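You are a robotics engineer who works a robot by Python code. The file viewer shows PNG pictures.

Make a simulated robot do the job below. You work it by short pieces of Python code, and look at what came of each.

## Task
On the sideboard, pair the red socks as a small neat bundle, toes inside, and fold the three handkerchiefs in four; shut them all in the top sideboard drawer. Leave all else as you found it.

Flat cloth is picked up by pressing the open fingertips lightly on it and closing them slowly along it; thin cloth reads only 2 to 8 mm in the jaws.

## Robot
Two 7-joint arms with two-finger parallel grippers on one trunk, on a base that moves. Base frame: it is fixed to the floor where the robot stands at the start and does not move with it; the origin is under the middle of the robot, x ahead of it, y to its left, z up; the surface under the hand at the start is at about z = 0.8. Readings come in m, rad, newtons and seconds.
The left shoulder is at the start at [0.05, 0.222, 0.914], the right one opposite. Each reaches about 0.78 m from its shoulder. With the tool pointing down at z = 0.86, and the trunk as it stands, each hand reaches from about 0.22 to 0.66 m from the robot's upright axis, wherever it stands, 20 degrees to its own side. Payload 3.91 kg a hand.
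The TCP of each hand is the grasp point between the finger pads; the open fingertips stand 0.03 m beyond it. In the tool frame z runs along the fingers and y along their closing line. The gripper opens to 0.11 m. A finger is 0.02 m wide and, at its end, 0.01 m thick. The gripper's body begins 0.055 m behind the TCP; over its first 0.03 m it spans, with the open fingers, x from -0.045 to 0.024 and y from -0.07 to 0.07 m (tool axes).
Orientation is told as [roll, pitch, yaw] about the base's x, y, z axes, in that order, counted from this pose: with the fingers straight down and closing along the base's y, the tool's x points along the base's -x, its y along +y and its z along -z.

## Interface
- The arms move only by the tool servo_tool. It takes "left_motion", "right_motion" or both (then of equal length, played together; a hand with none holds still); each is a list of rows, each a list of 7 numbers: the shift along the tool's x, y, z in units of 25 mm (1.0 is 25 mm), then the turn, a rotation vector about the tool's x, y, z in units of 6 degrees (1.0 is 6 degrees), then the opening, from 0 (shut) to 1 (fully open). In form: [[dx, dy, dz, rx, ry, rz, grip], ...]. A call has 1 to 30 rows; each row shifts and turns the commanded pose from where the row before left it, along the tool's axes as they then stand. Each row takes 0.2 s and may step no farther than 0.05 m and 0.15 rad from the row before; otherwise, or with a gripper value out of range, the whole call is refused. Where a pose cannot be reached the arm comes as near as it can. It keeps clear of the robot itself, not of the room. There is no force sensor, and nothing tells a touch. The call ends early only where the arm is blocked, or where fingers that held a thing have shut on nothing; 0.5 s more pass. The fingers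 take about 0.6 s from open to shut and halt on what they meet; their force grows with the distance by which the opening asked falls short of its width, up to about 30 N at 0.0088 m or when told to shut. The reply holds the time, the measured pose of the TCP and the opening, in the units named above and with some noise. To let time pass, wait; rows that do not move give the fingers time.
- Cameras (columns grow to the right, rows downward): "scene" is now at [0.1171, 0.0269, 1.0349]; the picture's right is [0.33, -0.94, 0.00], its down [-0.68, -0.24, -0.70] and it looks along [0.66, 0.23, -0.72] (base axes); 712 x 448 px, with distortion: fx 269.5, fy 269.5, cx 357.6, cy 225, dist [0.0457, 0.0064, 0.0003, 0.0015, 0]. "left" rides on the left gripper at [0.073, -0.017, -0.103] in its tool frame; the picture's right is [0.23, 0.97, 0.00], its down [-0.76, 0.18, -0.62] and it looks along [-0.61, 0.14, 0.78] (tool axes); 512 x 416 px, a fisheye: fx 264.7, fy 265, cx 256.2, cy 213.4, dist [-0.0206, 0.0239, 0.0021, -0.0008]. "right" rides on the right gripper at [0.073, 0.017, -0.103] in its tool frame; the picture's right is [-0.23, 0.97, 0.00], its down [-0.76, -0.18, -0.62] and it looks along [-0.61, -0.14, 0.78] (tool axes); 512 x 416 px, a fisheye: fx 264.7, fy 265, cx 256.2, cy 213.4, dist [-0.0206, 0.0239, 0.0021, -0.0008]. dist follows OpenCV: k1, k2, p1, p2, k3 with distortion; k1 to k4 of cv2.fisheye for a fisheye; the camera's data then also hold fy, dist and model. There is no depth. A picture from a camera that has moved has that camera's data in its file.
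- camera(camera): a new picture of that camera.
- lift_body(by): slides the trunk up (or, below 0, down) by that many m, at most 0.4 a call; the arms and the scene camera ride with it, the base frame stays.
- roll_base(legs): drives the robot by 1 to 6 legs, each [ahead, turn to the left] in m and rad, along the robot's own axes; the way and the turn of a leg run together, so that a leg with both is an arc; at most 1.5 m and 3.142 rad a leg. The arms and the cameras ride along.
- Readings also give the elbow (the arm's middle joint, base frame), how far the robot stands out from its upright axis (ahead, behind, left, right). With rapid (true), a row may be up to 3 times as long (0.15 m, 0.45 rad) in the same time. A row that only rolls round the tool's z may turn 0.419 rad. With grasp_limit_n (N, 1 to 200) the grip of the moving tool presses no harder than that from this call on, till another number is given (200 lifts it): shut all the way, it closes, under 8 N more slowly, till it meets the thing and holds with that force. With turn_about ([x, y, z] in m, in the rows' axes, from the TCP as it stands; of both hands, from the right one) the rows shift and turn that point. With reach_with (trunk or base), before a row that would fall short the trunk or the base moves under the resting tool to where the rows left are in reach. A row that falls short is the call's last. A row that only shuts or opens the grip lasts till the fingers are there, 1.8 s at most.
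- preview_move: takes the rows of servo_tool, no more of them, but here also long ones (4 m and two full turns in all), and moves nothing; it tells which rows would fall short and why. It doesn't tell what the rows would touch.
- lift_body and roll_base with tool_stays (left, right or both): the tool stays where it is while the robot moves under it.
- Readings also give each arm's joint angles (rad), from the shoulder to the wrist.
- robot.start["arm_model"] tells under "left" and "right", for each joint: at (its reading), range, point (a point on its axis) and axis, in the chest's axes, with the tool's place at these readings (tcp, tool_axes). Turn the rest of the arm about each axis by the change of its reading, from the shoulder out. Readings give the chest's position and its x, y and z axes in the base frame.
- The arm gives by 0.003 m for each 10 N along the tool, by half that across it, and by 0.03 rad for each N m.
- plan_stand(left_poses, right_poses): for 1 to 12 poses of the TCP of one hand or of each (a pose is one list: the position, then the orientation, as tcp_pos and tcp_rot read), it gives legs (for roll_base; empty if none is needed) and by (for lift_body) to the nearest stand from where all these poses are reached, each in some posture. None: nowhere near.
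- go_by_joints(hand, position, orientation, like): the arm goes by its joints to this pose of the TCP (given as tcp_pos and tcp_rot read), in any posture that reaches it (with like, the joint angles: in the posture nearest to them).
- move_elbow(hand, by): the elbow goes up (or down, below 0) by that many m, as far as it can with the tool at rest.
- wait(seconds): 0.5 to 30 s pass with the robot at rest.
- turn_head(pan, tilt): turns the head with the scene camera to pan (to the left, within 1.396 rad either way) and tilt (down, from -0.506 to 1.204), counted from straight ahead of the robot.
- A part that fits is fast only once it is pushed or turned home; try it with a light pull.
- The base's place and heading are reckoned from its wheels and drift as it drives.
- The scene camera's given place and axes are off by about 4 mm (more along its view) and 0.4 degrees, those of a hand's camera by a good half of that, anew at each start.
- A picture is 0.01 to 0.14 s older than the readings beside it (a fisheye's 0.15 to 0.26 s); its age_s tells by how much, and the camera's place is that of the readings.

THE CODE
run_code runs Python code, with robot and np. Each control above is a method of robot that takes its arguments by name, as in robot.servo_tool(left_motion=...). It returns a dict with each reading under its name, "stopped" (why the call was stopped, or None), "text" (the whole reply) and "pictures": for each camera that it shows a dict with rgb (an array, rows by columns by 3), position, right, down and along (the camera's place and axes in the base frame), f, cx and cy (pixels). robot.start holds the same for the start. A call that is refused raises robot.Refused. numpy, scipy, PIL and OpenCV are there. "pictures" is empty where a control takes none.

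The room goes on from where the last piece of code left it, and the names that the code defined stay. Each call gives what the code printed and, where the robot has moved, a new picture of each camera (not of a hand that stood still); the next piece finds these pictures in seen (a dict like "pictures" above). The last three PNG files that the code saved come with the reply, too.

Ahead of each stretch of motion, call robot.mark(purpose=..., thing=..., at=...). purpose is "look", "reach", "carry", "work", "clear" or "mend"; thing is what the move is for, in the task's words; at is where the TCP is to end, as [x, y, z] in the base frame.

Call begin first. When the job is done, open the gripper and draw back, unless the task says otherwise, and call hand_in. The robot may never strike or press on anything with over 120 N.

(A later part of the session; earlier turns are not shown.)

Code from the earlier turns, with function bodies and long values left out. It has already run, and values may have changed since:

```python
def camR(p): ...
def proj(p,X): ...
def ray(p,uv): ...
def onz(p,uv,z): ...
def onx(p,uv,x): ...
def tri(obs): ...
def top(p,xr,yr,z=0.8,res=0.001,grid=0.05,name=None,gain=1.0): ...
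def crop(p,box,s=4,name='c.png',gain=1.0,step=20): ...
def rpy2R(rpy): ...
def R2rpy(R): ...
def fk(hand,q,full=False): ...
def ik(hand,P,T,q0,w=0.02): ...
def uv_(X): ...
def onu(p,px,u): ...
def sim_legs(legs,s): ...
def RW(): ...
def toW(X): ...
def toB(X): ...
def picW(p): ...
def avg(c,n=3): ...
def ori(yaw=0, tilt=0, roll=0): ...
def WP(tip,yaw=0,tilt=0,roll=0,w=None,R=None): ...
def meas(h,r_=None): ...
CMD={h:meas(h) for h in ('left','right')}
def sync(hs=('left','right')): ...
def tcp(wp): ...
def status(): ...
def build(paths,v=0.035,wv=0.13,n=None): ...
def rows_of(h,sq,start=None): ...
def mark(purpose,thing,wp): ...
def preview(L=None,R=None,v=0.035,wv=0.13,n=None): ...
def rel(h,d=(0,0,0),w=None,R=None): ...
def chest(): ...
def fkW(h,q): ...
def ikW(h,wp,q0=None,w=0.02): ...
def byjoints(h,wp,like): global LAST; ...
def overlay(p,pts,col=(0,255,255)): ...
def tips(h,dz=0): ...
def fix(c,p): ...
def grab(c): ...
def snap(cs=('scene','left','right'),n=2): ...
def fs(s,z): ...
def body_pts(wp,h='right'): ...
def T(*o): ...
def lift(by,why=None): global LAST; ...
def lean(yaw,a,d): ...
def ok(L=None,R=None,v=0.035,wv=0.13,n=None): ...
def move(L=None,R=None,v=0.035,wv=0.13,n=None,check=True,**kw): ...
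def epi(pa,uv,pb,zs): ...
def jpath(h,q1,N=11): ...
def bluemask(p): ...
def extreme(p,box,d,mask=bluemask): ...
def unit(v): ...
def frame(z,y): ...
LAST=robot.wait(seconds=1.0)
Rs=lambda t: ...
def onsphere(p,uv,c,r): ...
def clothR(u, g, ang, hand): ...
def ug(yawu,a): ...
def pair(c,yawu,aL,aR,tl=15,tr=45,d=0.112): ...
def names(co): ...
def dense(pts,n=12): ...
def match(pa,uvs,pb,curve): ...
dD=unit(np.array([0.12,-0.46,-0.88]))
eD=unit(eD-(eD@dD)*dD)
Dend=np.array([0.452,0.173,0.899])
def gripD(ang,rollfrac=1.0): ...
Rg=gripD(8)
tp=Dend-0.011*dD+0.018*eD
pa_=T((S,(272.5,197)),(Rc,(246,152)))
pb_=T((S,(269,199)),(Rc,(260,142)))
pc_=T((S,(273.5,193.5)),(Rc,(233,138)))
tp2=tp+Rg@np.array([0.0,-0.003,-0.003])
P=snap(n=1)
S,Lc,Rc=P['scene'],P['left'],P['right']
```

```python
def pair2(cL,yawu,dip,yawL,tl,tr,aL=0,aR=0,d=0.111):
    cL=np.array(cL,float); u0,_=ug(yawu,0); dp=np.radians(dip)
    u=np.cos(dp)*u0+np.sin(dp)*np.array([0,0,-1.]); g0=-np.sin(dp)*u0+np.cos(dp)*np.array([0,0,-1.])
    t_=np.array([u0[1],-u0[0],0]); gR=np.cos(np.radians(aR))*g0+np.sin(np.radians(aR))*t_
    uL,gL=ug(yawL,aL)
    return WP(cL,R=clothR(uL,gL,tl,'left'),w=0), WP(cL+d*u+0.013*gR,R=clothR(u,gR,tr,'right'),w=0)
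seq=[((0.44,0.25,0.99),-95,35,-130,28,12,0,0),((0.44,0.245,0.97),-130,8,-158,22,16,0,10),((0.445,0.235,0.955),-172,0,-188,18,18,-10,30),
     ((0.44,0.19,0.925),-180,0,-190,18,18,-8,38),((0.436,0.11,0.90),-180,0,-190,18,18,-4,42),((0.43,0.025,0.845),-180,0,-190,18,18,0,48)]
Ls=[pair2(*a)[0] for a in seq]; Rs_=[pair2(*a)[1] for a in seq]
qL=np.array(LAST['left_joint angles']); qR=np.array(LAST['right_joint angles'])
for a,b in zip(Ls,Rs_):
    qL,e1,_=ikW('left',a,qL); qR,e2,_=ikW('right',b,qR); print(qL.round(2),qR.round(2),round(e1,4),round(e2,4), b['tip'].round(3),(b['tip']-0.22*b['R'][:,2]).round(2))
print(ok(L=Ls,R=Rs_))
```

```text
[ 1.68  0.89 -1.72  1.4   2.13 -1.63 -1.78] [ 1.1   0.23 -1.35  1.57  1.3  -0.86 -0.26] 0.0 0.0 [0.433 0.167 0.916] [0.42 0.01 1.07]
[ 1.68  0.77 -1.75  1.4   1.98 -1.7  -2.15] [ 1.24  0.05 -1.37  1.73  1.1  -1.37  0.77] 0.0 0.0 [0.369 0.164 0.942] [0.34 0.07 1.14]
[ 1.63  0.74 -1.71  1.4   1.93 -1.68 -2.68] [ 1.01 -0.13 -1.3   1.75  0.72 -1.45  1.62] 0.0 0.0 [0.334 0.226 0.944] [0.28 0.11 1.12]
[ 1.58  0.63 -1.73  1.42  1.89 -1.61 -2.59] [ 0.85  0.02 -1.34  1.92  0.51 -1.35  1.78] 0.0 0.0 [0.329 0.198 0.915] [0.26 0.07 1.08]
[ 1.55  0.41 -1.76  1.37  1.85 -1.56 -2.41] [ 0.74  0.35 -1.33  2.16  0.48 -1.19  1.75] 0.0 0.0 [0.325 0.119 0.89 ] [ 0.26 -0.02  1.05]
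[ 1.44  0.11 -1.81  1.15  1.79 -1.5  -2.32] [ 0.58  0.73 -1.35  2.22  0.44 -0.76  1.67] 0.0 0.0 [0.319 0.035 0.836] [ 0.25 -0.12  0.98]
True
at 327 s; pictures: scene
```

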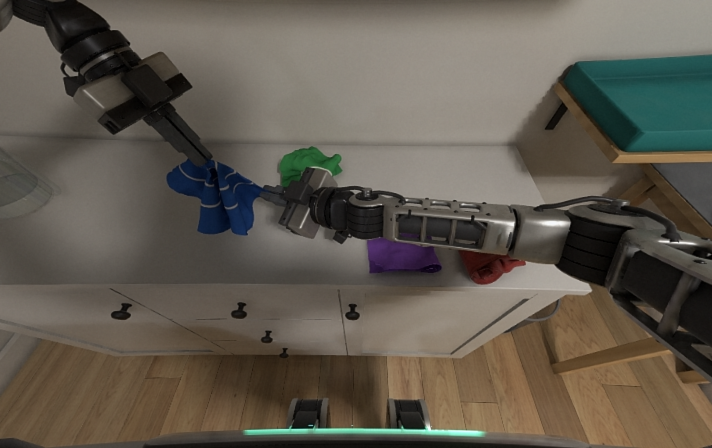

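```python
seq[0]=((0.44,0.25,0.993),-95,35,-130,28,12,0,0); seq[1]=((0.44,0.245,0.985),-130,8,-158,22,16,0,10); seq[2]=((0.445,0.235,0.97),-172,0,-188,18,18,-10,30)
Ls=[pair2(*a)[0] for a in seq]; Rs_=[pair2(*a)[1] for a in seq]
mark('mend','blue handkerchief',Rs_[2])
move(L=Ls[:3],R=Rs_[:3],v=0.025,wv=0.11)
P=snap(n=1); S,Lc,Rc=P['scene'],P['left'],P['right']
crop(S,(120,130,340,320),4,'c1.png',1.8,20)
```

```text
left tip [0.444  0.2358 0.9686] err(mm) [-1.   0.8 -1.4] rot err [0.  0.2 0.3] w 0.0022 q [ 1.64  0.74 -1.68  1.4   1.93 -1.72 -2.66] elb [0.27 0.42 1.19]
right tip [0.3361 0.2262 0.9596] err(mm) [1.9 0.2 0.8] rot err [-0.  -0.  -0.3] w 0.0025 q [ 1.19 -0.11 -1.39  1.75  0.86 -1.37  1.74] elb [ 0.33 -0.16  1.07]
chest [0.    0.    1.175] t 332.4 stopped None
at 333 s; pictures: scene, right, left, c1.png
```

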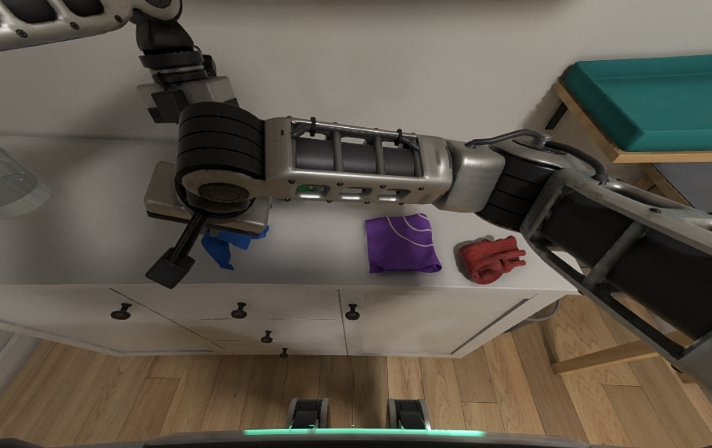

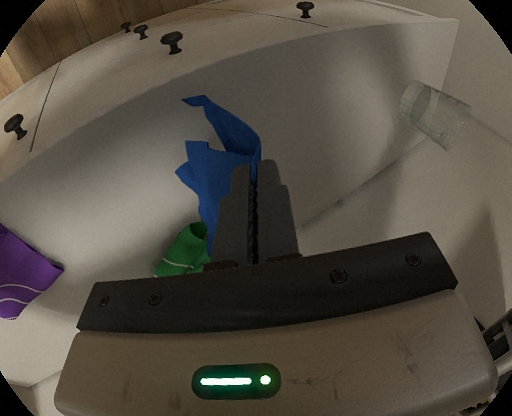

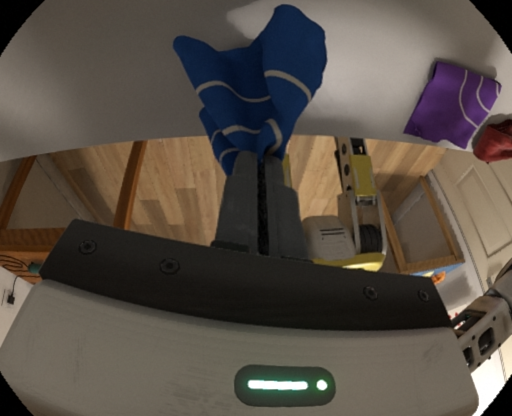

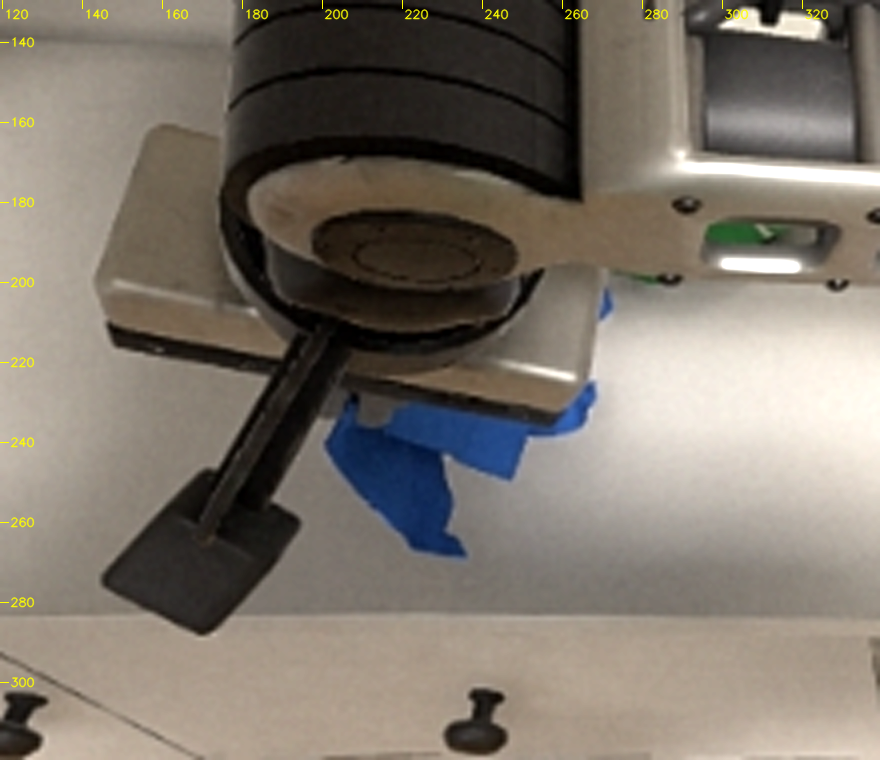

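```python
crop(Rc,(150,70,310,250),5,'c2.png',1.8,10)
crop(Lc,(150,0,350,200),4,'c3.png',1.8,20)
c1=T((S,(236,269)),(Rc,(182,100))); c2=T((S,(248,249)),(Rc,(186,141)))
c3=T((S,(268,230)),(Rc,(176,172)))
tr_=meas('right')['tip']; tl_=meas('left')['tip']
for x in (c1,c2,c3): print(np.linalg.norm(x-tr_).round(3),np.linalg.norm(x-tl_).round(3))
```

```text
[0.3293 0.2263 0.8406] [0.0002 0.0002]
[0.375  0.2189 0.8349] [0.0004 0.0004]
[0.4379 0.2026 0.8003] [0.0043 0.0043]
0.119 0.172
0.131 0.151
0.191 0.172
at 333 s; pictures: c2.png, c3.png
```

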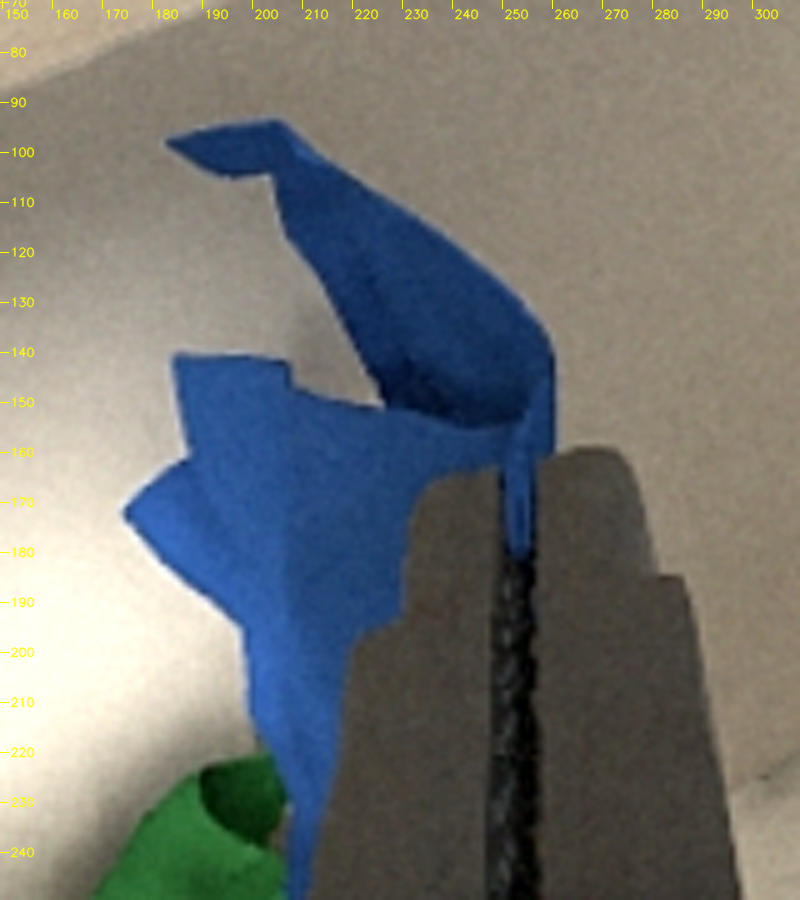

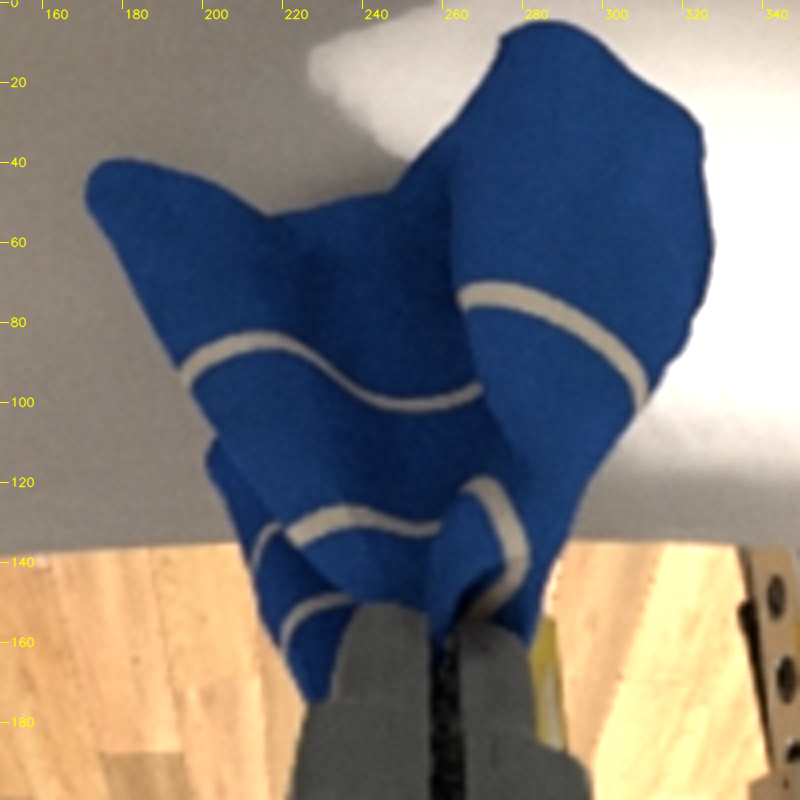

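```python
seq[3]=((0.44,0.205,0.925),-180,0,-192,22,18,-8,38); seq[4]=((0.436,0.11,0.897),-180,0,-192,24,18,-4,42); seq[5]=((0.43,0.025,0.845),-180,0,-192,22,18,0,48)
Ls=[pair2(*a)[0] for a in seq]; Rs_=[pair2(*a)[1] for a in seq]
mark('mend','blue handkerchief',Rs_[5])
move(L=Ls[3:],R=Rs_[3:],v=0.022,wv=0.11)
P=snap(n=1); S,Lc,Rc=P['scene'],P['left'],P['right']
crop(S,(200,130,420,320),4,'c1.png',1.8,20)
crop(Rc,(130,40,400,260),4,'c2.png',1.8,20)
```

```text
left tip [0.4302 0.0244 0.844 ] err(mm) [ 0.2 -0.6 -1. ] rot err [-0.1  0.1  0.1] w 0.0022 q [ 1.42  0.05 -1.79  1.03  1.82 -1.58 -2.41] elb [0.34 0.23 1.13]
right tip [0.3207 0.0345 0.8366] err(mm) [ 1.7 -0.1  0.3] rot err [ 0.  -0.3 -0.4] w 0.0025 q [ 0.76  0.75 -1.54  2.22  0.35 -0.7   1.87] elb [ 0.22 -0.41  1.01]
chest [0.    0.    1.176] t 336.1 stopped None
at 336 s; pictures: scene, right, left, c1.png, c2.png
```

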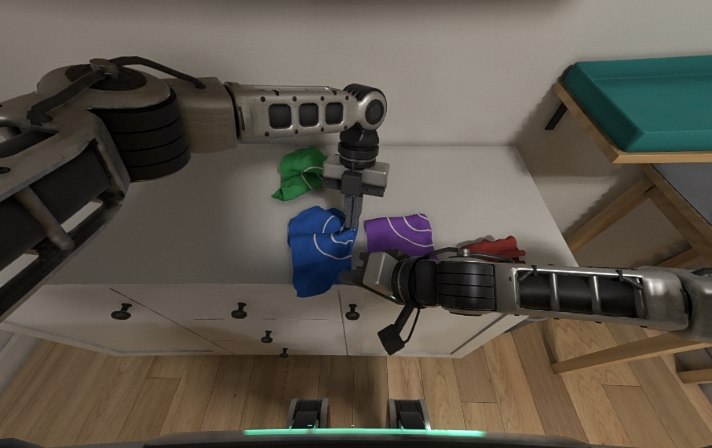

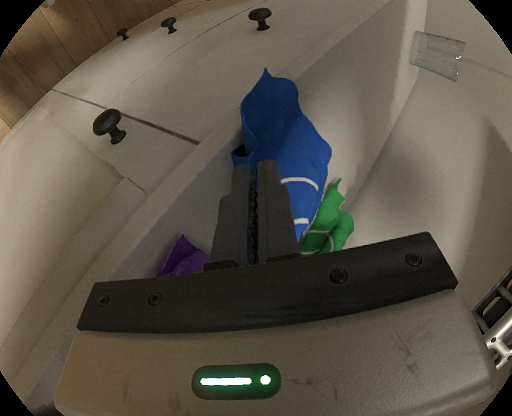

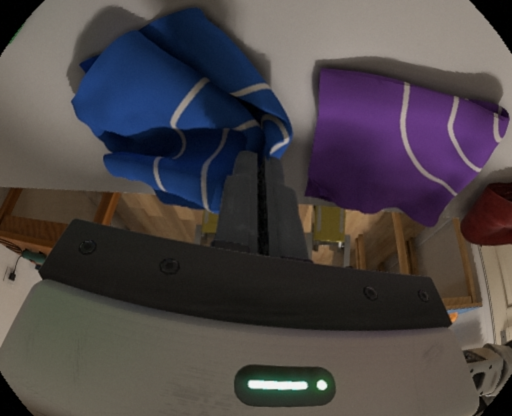

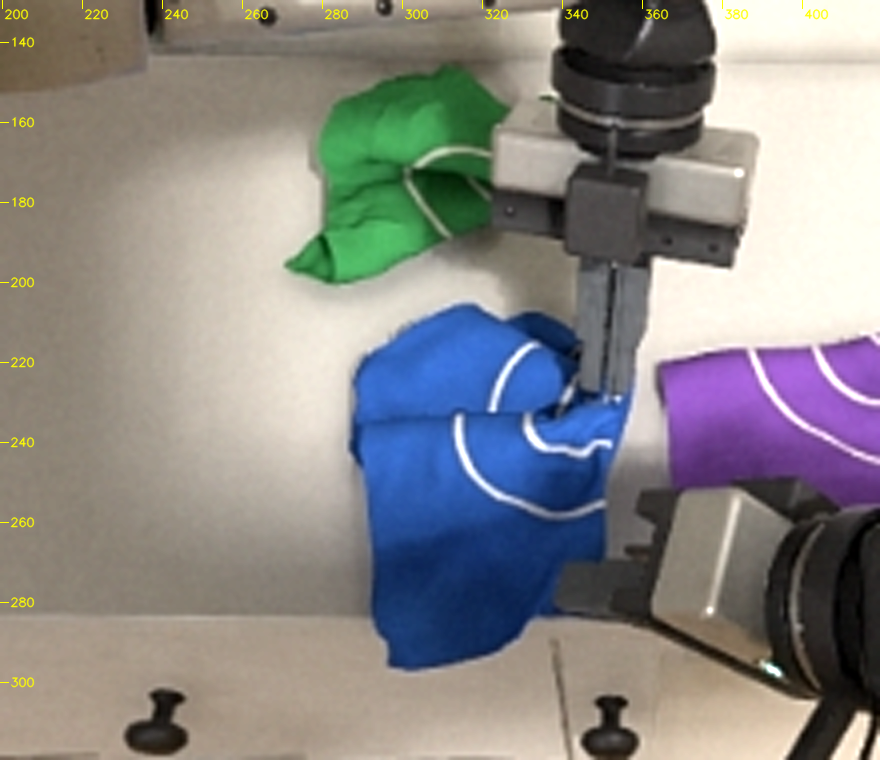

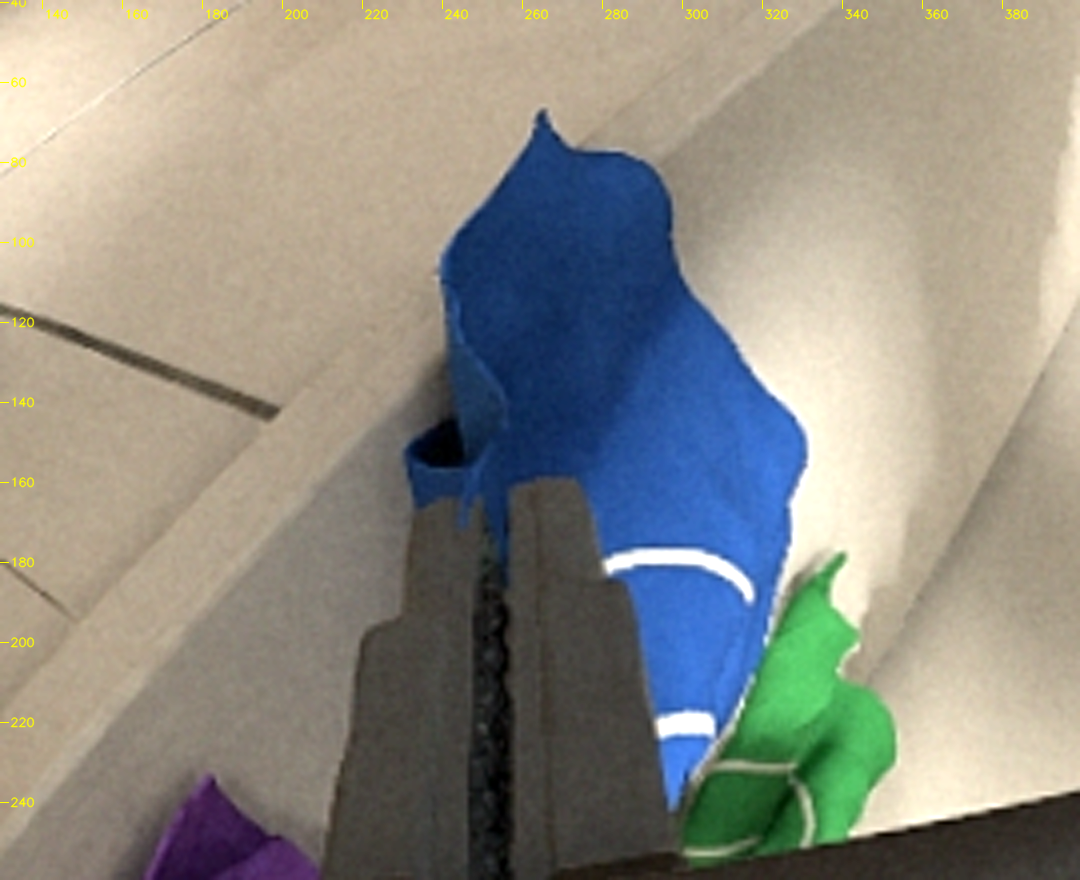

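```python
Ls=[WP((0.43,0.03,0.86),R=CMD['left']['R'],w=0.03),WP((0.43,0.12,0.93),-165,20,w=0.04),WP((0.39,0.24,0.97),-105,35,w=0.05),WP((0.335,0.235,0.955),-55,55,w=0.06)]
Rs_=[WP(CMD['right']['tip'],R=CMD['right']['R'],w=0),WP((0.325,0.035,0.85),R=CMD['right']['R'],w=0),WP((0.37,0.05,0.95),-20,5,28,w=0),WP((0.43,0.085,1.025),-45,-12,10,w=0)]
qL=np.array(LAST['left_joint angles']); qR=np.array(LAST['right_joint angles'])
for a,b in zip(Ls,Rs_):
    qL,e1,_=ikW('left',a,qL); qR,e2,_=ikW('right',b,qR); print(qL.round(2),qR.round(2),round(e1,4),round(e2,4),(a['tip']-0.22*a['R'][:,2]).round(2),(b['tip']-0.22*b['R'][:,2]).round(2),(b['tip']+b['R']@np.array([0.073,0.017,-0.133])).round(2))
print(ok(L=Ls,R=Rs_))
```

```text
[ 1.45  0.08 -1.78  1.08  1.83 -1.6  -2.39] [ 0.76  0.75 -1.55  2.22  0.36 -0.7   1.86] 0.0 0.0 [0.51 0.01 1.06] [ 0.25 -0.12  0.98] [ 0.21 -0.03  0.92]
[ 1.59  0.49 -1.73  1.44  1.93 -1.57 -1.99] [ 0.8   0.75 -1.54  2.24  0.41 -0.72  1.85] 0.0 0.0 [0.5  0.14 1.14] [ 0.26 -0.12  0.99] [ 0.21 -0.03  0.93]
[ 1.61  1.19 -1.71  1.76  2.17 -1.32 -1.39] [ 1.24  0.44 -1.37  2.12  1.07 -1.36  1.98] 0.0 0.0 [0.42 0.36 1.15] [ 0.32 -0.04  1.14] [0.28 0.03 1.07]
[ 1.45  1.78 -1.88  2.35  2.05 -0.45 -0.94] [ 1.43  0.13 -1.19  1.49  1.48 -1.66  2.15] 0.0 0.0 [0.23 0.38 1.08] [0.43 0.03 1.24] [0.39 0.11 1.17]
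True
at 336 s; pictures: scene
```

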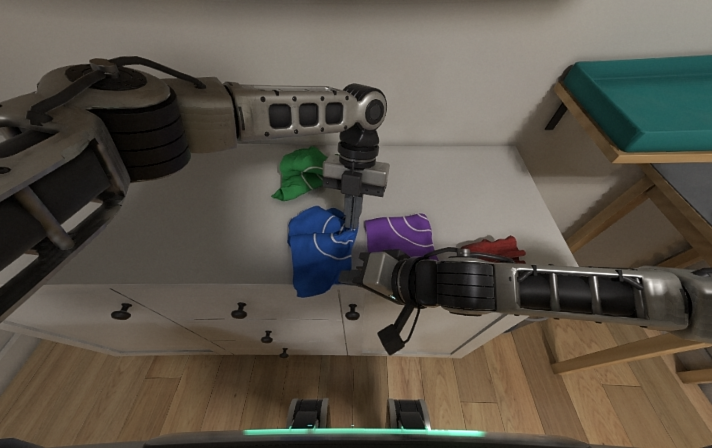

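```python
status()
mark('mend','blue handkerchief',Rs_[-1])
move(L=[WP((0.43,0.025,0.846),R=CMD['left']['R'],w=0.02)],quiet=True)
move(L=Ls,R=Rs_,v=0.03,wv=0.13)
P=snap(n=1); S,Lc,Rc=P['scene'],P['left'],P['right']
crop(S,(190,100,400,300),4,'c1.png',1.8,20)
crop(Lc,(100,20,400,280),3,'c2.png',1.8,20)
crop(Rc,(130,0,400,240),4,'c3.png',1.8,20)
```

```text
left tip [0.4302 0.0244 0.844 ] err(mm) [ 0.2 -0.6 -1. ] rot err [-0.1  0.1  0.1] w 0.0022 q [ 1.42  0.05 -1.79  1.03  1.82 -1.58 -2.41] elb [0.34 0.23 1.13]
right tip [0.3207 0.0345 0.8366] err(mm) [ 1.7 -0.1  0.3] rot err [ 0.  -0.3 -0.4] w 0.0025 q [ 0.76  0.75 -1.54  2.22  0.35 -0.7   1.87] elb [ 0.22 -0.41  1.01]
chest [0.    0.    1.176] t 336.1 stopped None
left tip [0.3349 0.2357 0.9542] err(mm) [-0.1  0.7 -0.8] rot err [-0.1 -0.4  0.2] w 0.0605 q [ 1.39  1.78 -1.83  2.35  2.07 -0.42 -0.96] elb [-0.01  0.52  1.18]
right tip [0.4308 0.085  1.0248] err(mm) [ 0.8  0.  -0.2] rot err [ 0.  -0.  -0.1] w 0.0025 q [ 1.46  0.13 -1.22  1.49  1.51 -1.64  2.15] elb [ 0.35 -0.23  1.15]
chest [ 0.    -0.     1.176] t 341.7 stopped None
at 342 s; pictures: scene, right, left, c1.png, c2.png, c3.png
```

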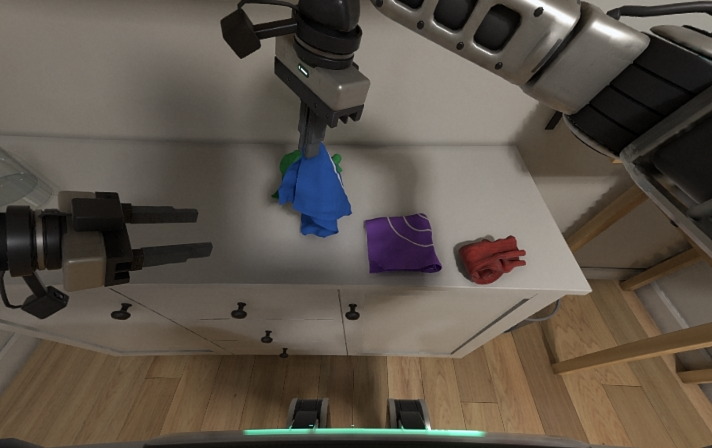

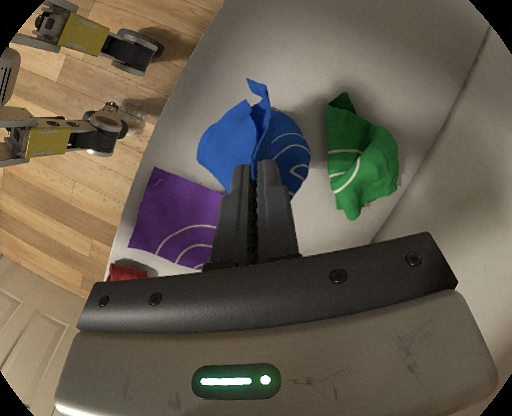

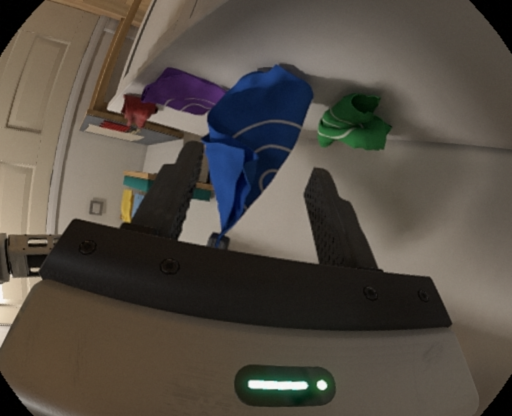

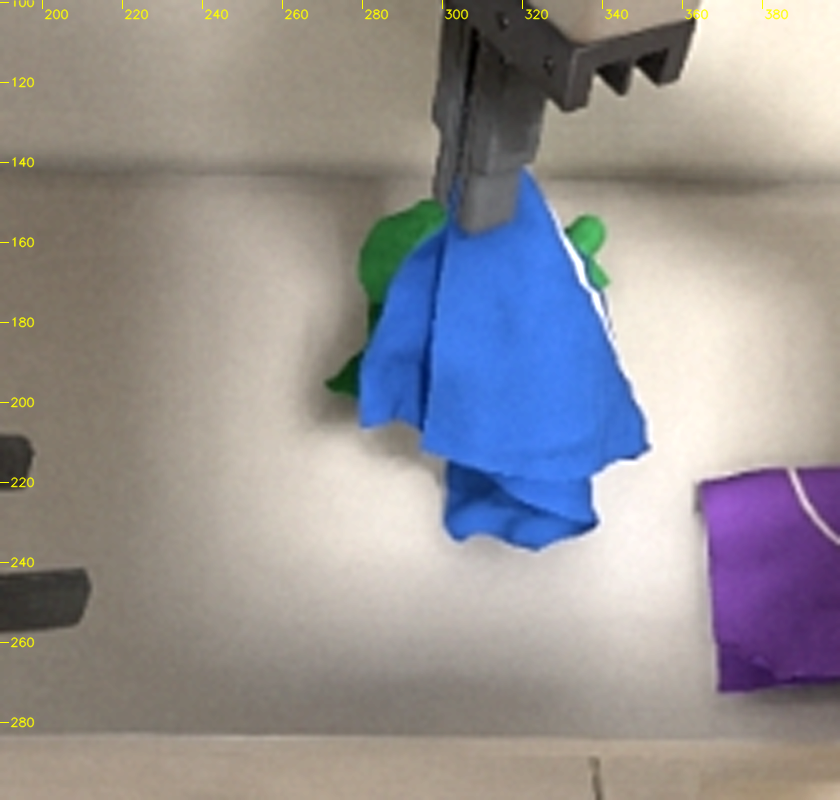

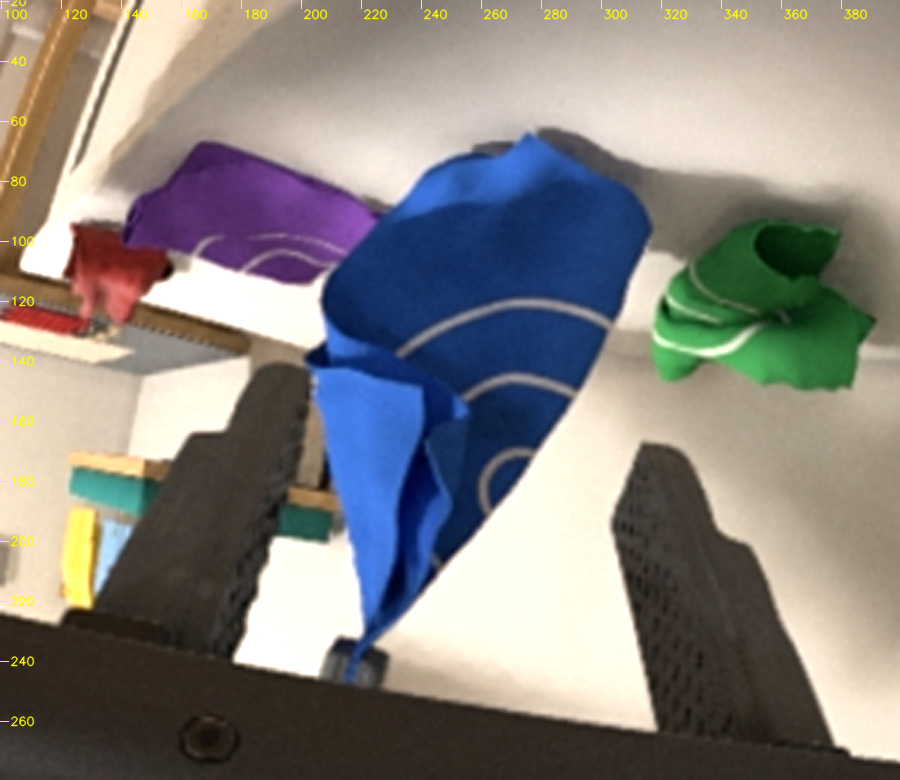

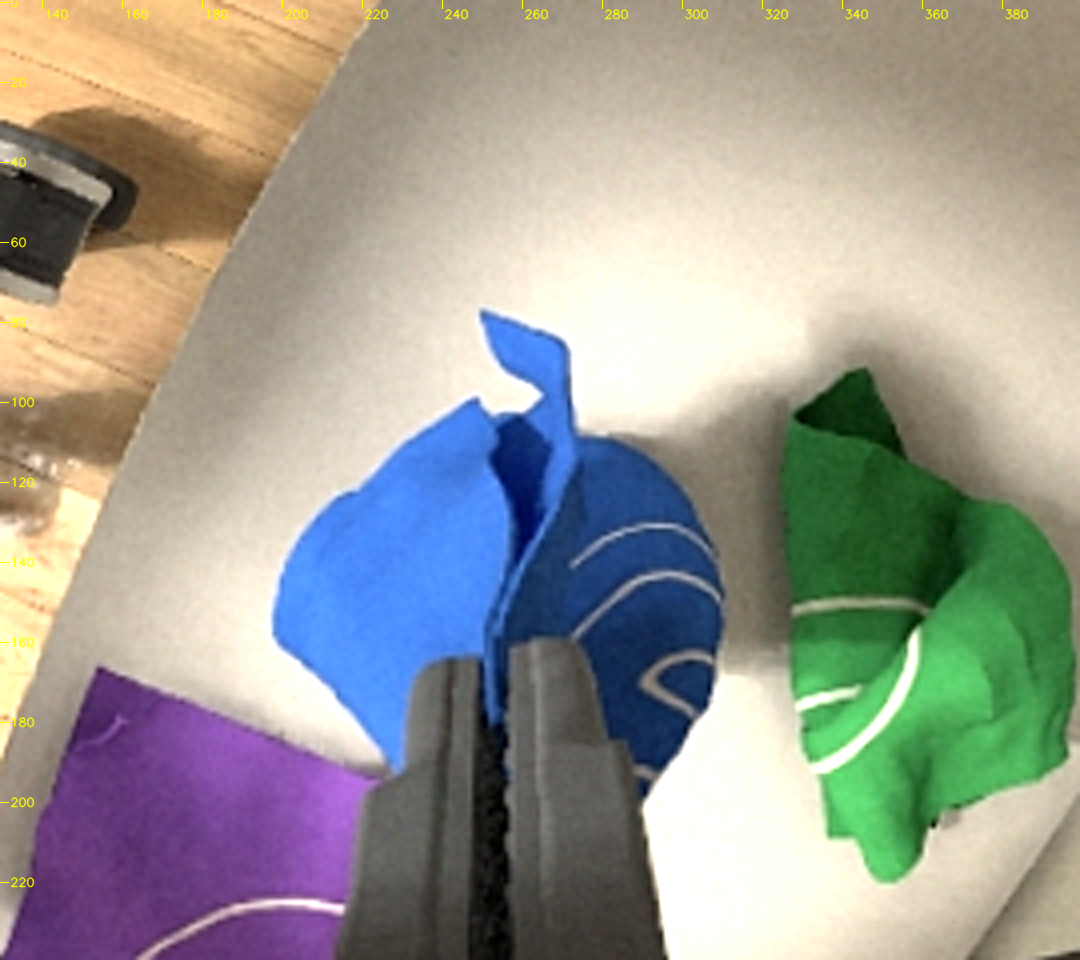

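```python
c1=T((S,(279.3,206)),(Rc,(249.5,77))); c2=T((S,(295,212)),(Rc,(248.5,99)))
print('in left',proj(Lc,[c1,c2]).round(1))
tr_=meas('right')['tip']
print(np.linalg.norm(c1-tr_),np.linalg.norm(c2-tr_),c1-c2)
crop(Lc,(185,110,275,250),7,'c2.png',1.8,10)
crop(Rc,(225,65,295,190),8,'c3.png',1.3,10)
crop(S,(265,140,355,230),10,'c1.png',1.4,10)
```

```text
[0.4016 0.1421 0.9332] [0.0011 0.0011]
[0.4135 0.1248 0.9018] [0.0024 0.0024]
in left [[244.6 158.2]
 [248.1 133.3]]
0.11189029917005709 0.13043040544734413 [-0.01193779  0.01737727  0.03136283]
at 342 s; pictures: c2.png, c3.png, c1.png
```

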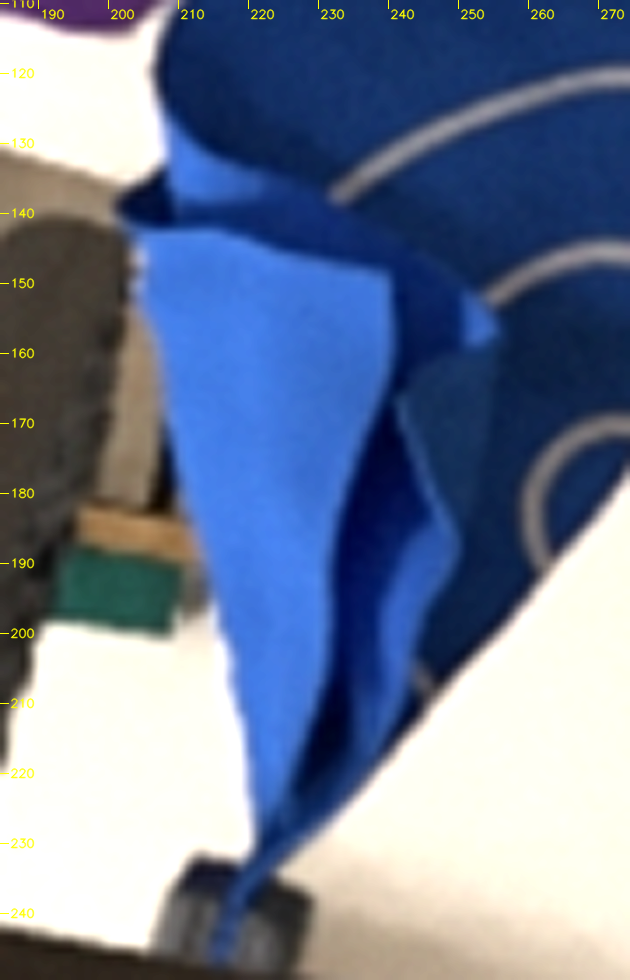

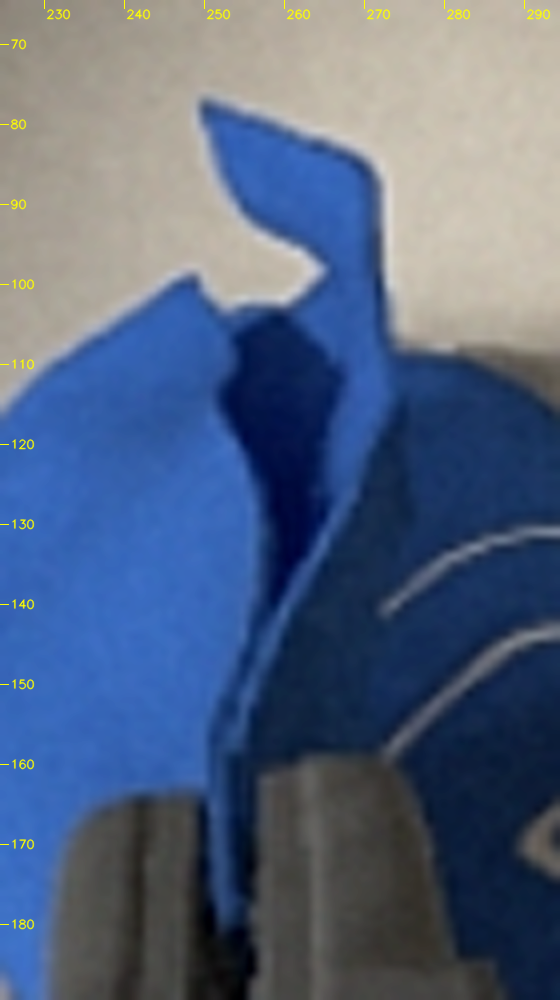

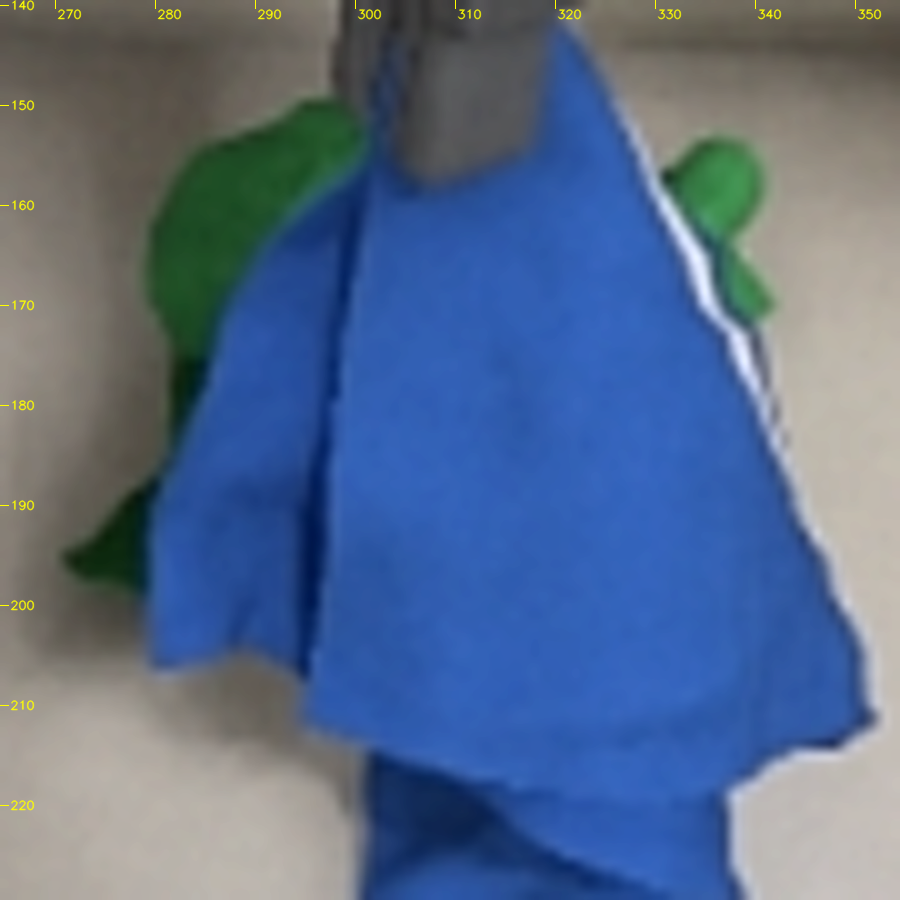

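```python
c1=T((S,(279.3,206.3)),(Lc,(241.5,166)),(Rc,(249.5,77))); c2=T((S,(295,212)),(Lc,(240,148.5)),(Rc,(248.5,99)))
T((S,(279.3,206.3)),(Lc,(241.5,166)));T((Lc,(241.5,166)),(Rc,(249.5,77)));T((S,(295,212)),(Lc,(240,148.5)));T((Lc,(240,148.5)),(Rc,(248.5,99)))
print(np.linalg.norm(c1-tr_),np.linalg.norm(c2-tr_),(c1-c2).round(4))
print('c1 kink'); k1=T((S,(279.5,190)),(Lc,(250,187)),(Rc,(271,85)))
print('c1 long edge'); l1=T((S,(289,204.5)),(Lc,(256,157)),(Rc,(265,98)))
for u_,row in zip([(301,214.5),(310,217),(320,219),(333,219.5)],match(S,[(301,214.5),(310,217),(320,219),(333,219.5)],Lc,[(240,148.5),(227,146),(215,142.5),(204,142.5),(201,139)])): print('c2 long',[x.round(4) for x,_,_ in row])
for u_,row in zip(range(3),match(S,[(296.5,200),(297.5,185),(299.5,168)],Lc,[(240,148.5),(240.5,162),(233,180),(231,205),(222,228)])): print('c2 short',[x.round(4) for x,_,_ in row])
```

```text
[0.3997 0.1409 0.9396] [0.0034 0.0021 0.002 ]
[0.4085 0.1223 0.9172] [0.0061 0.0034 0.0049]
[0.3988 0.14   0.9398] [0.0026 0.0026]
[0.4005 0.1418 0.9417] [0.0006 0.0006]
[0.4065 0.1199 0.9178] [0.0041 0.0041]
[0.4095 0.1247 0.921 ] [0.0022 0.0022]
0.10659446619474199 0.11607253030330762 [-0.0088  0.0186  0.0224]
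c1 kink
[0.4172 0.1404 0.9589] [0.0034 0.0015 0.0027]
c1 long edge
[0.4217 0.1328 0.9227] [0.0063 0.0043 0.0026]
c2 long [array([0.3959, 0.1062, 0.9186])]
c2 long [array([0.3926, 0.0906, 0.9163])]
c2 long [array([0.3895, 0.0732, 0.9153])]
c2 long [array([0.395 , 0.052 , 0.9071])]
c2 short [array([0.4181, 0.1151, 0.9305])]
c2 short [array([0.4205, 0.1074, 0.965 ])]
c2 short [array([0.4262, 0.0994, 0.9966])]
at 342 s; pictures: none, as the robot has not moved
```

```python
c1=np.array([0.4005,0.1418,0.9415])
Rg=ori(-38,62); tp=c1+0.018*Rg[:,2]-0.005*Rg[:,0]+0.003*Rg[:,1]
pre=WP(tp-0.036*Rg[:,2],R=Rg,w=0.024)
q_,e1,e2=ikW('left',pre,np.array(LAST['left_joint angles'])); print(q_.round(2),e1)
q_,e1,e2=ikW('left',WP(tp,R=Rg),q_); print(q_.round(2),e1)
mark('mend','blue handkerchief',WP(tp,R=Rg))
move(L=[pre],v=0.03,wv=0.12)
P=snap(n=1); S,Lc,Rc=P['scene'],P['left'],P['right']
print(proj(Lc,[c1,tp]).round(1),proj(Rc,[c1,tp]).round(1))
crop(Lc,(190,80,330,240),6,'c2.png',1.8,10)
crop(Rc,(200,20,320,190),6,'c3.png',1.3,10)
```

```text
[ 1.91  1.26 -2.54  2.46  2.83  0.51 -1.46] 0.0008851168192063839
[ 1.78  1.1  -2.43  2.37  2.81  0.57 -1.35] 8.723067971346372e-06
left tip [0.3919 0.1537 0.9539] err(mm) [ 0.2  1.2 -0.5] rot err [ 0.1 -0.2  0.5] w 0.0245 q [ 1.22  1.38 -1.78  2.47  0.02 -0.5   1.24] elb [0.11 0.51 1.15]
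right tip [0.4306 0.0852 1.025 ] err(mm) [0.6 0.2 0. ] rot err [ 0.  -0.  -0.1] w 0.0025 q [ 1.46  0.13 -1.22  1.49  1.51 -1.64  2.15] elb [ 0.35 -0.23  1.15]
chest [-0.     0.     1.176] t 344.0 stopped None
[[249.7 146.7]
 [252.6 143.4]] [[248.9  77.2]
 [259.6  95.2]]
at 344 s; pictures: scene, left, c2.png, c3.png
```

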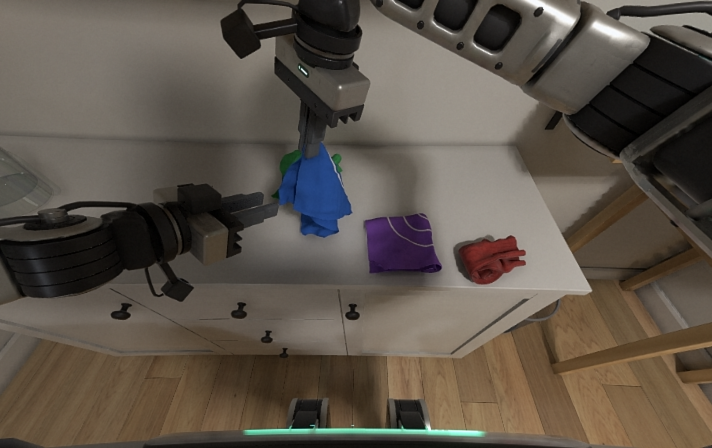

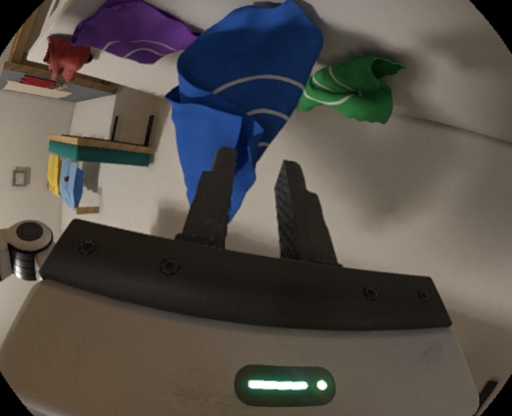

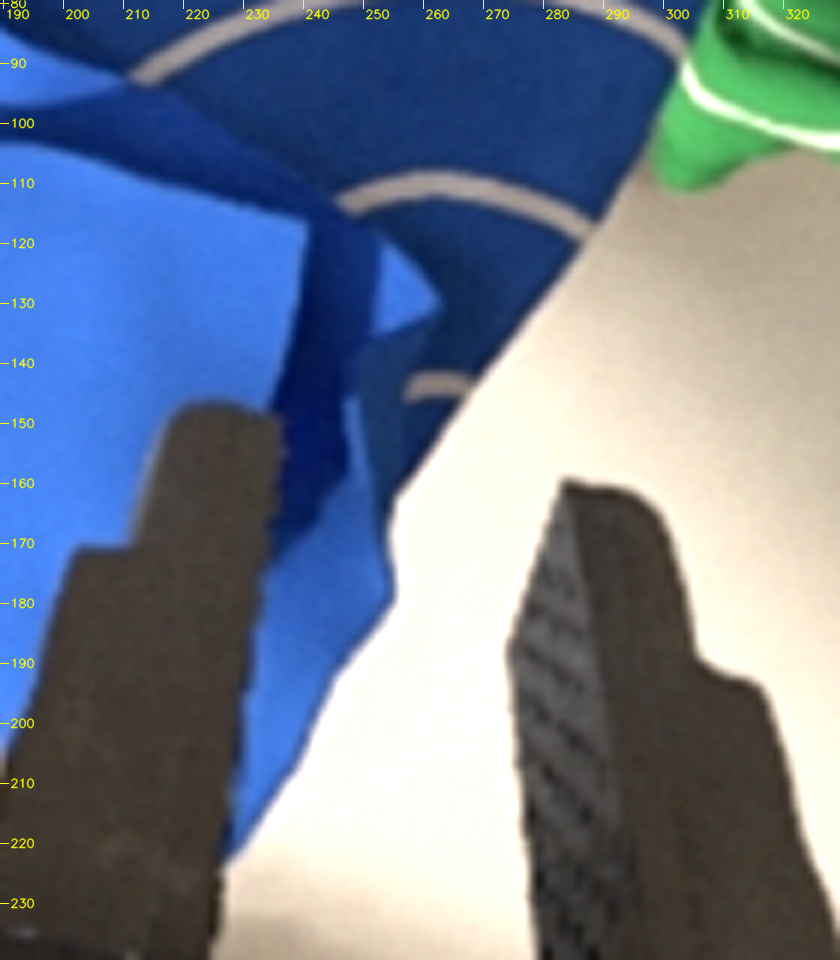

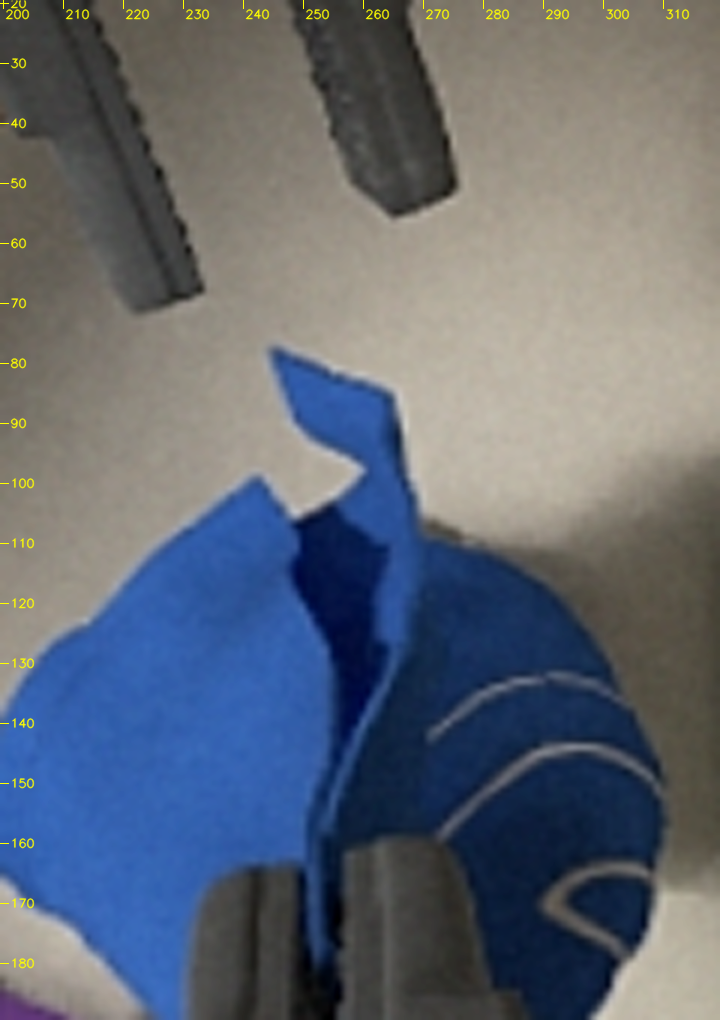

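```python
c1=T((Lc,(247,145)),(Rc,(244.5,77.5))); c2=T((Lc,(240.5,116.5)),(Rc,(242.5,99))); k1=T((Lc,(255,179)),(Rc,(264.5,85))); l1=T((Lc,(263,130)),(Rc,(260,97.5)))
for x in (c1,c2,k1,l1): print((Rg.T@(x-tp)).round(4))
tp2=c1+0.018*Rg[:,2]-0.005*Rg[:,0]+0.002*Rg[:,1]
print(tp2-tp)
if np.linalg.norm(tp2-tp)<0.008:
    move(L=[WP(tp2,R=Rg,w=0.017)],v=0.02,quiet=True)
    move(L=[WP(tp2,R=Rg,w=0.0)])
P=snap(n=1); S,Lc,Rc=P['scene'],P['left'],P['right']
crop(Lc,(170,60,350,240),5,'c2.png',1.8,10)
crop(Rc,(200,20,320,190),6,'c3.png',1.3,10)
```

```text
[0.3979 0.1404 0.9408] [0.0008 0.0008]
[0.407  0.1241 0.9209] [0.0009 0.0009]
[0.414  0.141  0.9611] [0.0011 0.0011]
[0.4204 0.1341 0.9261] [0.0022 0.0022]
[ 0.0062 -0.0057 -0.0187]
[ 0.0157 -0.013   0.0058]
[-0.0175  0.0047 -0.0173]
[0.009  0.0032 0.0073]
[-0.00322674 -0.00215435 -0.00070138]
left tip [0.4141 0.1314 0.9361] err(mm) [ 0.6  0.7 -0.7] rot err [ 0.1 -0.2  0.5] w 0.002 q [ 1.22  1.23 -1.8   2.38 -0.04 -0.55  1.32] elb [0.15 0.5  1.13]
right tip [0.4307 0.085  1.0249] err(mm) [ 0.7  0.  -0.1] rot err [ 0.  -0.  -0.1] w 0.0025 q [ 1.46  0.13 -1.22  1.49  1.51 -1.63  2.15] elb [ 0.35 -0.24  1.15]
chest [ 0.    -0.     1.176] t 345.8 stopped None
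at 346 s; pictures: scene, left, c2.png, c3.png
```

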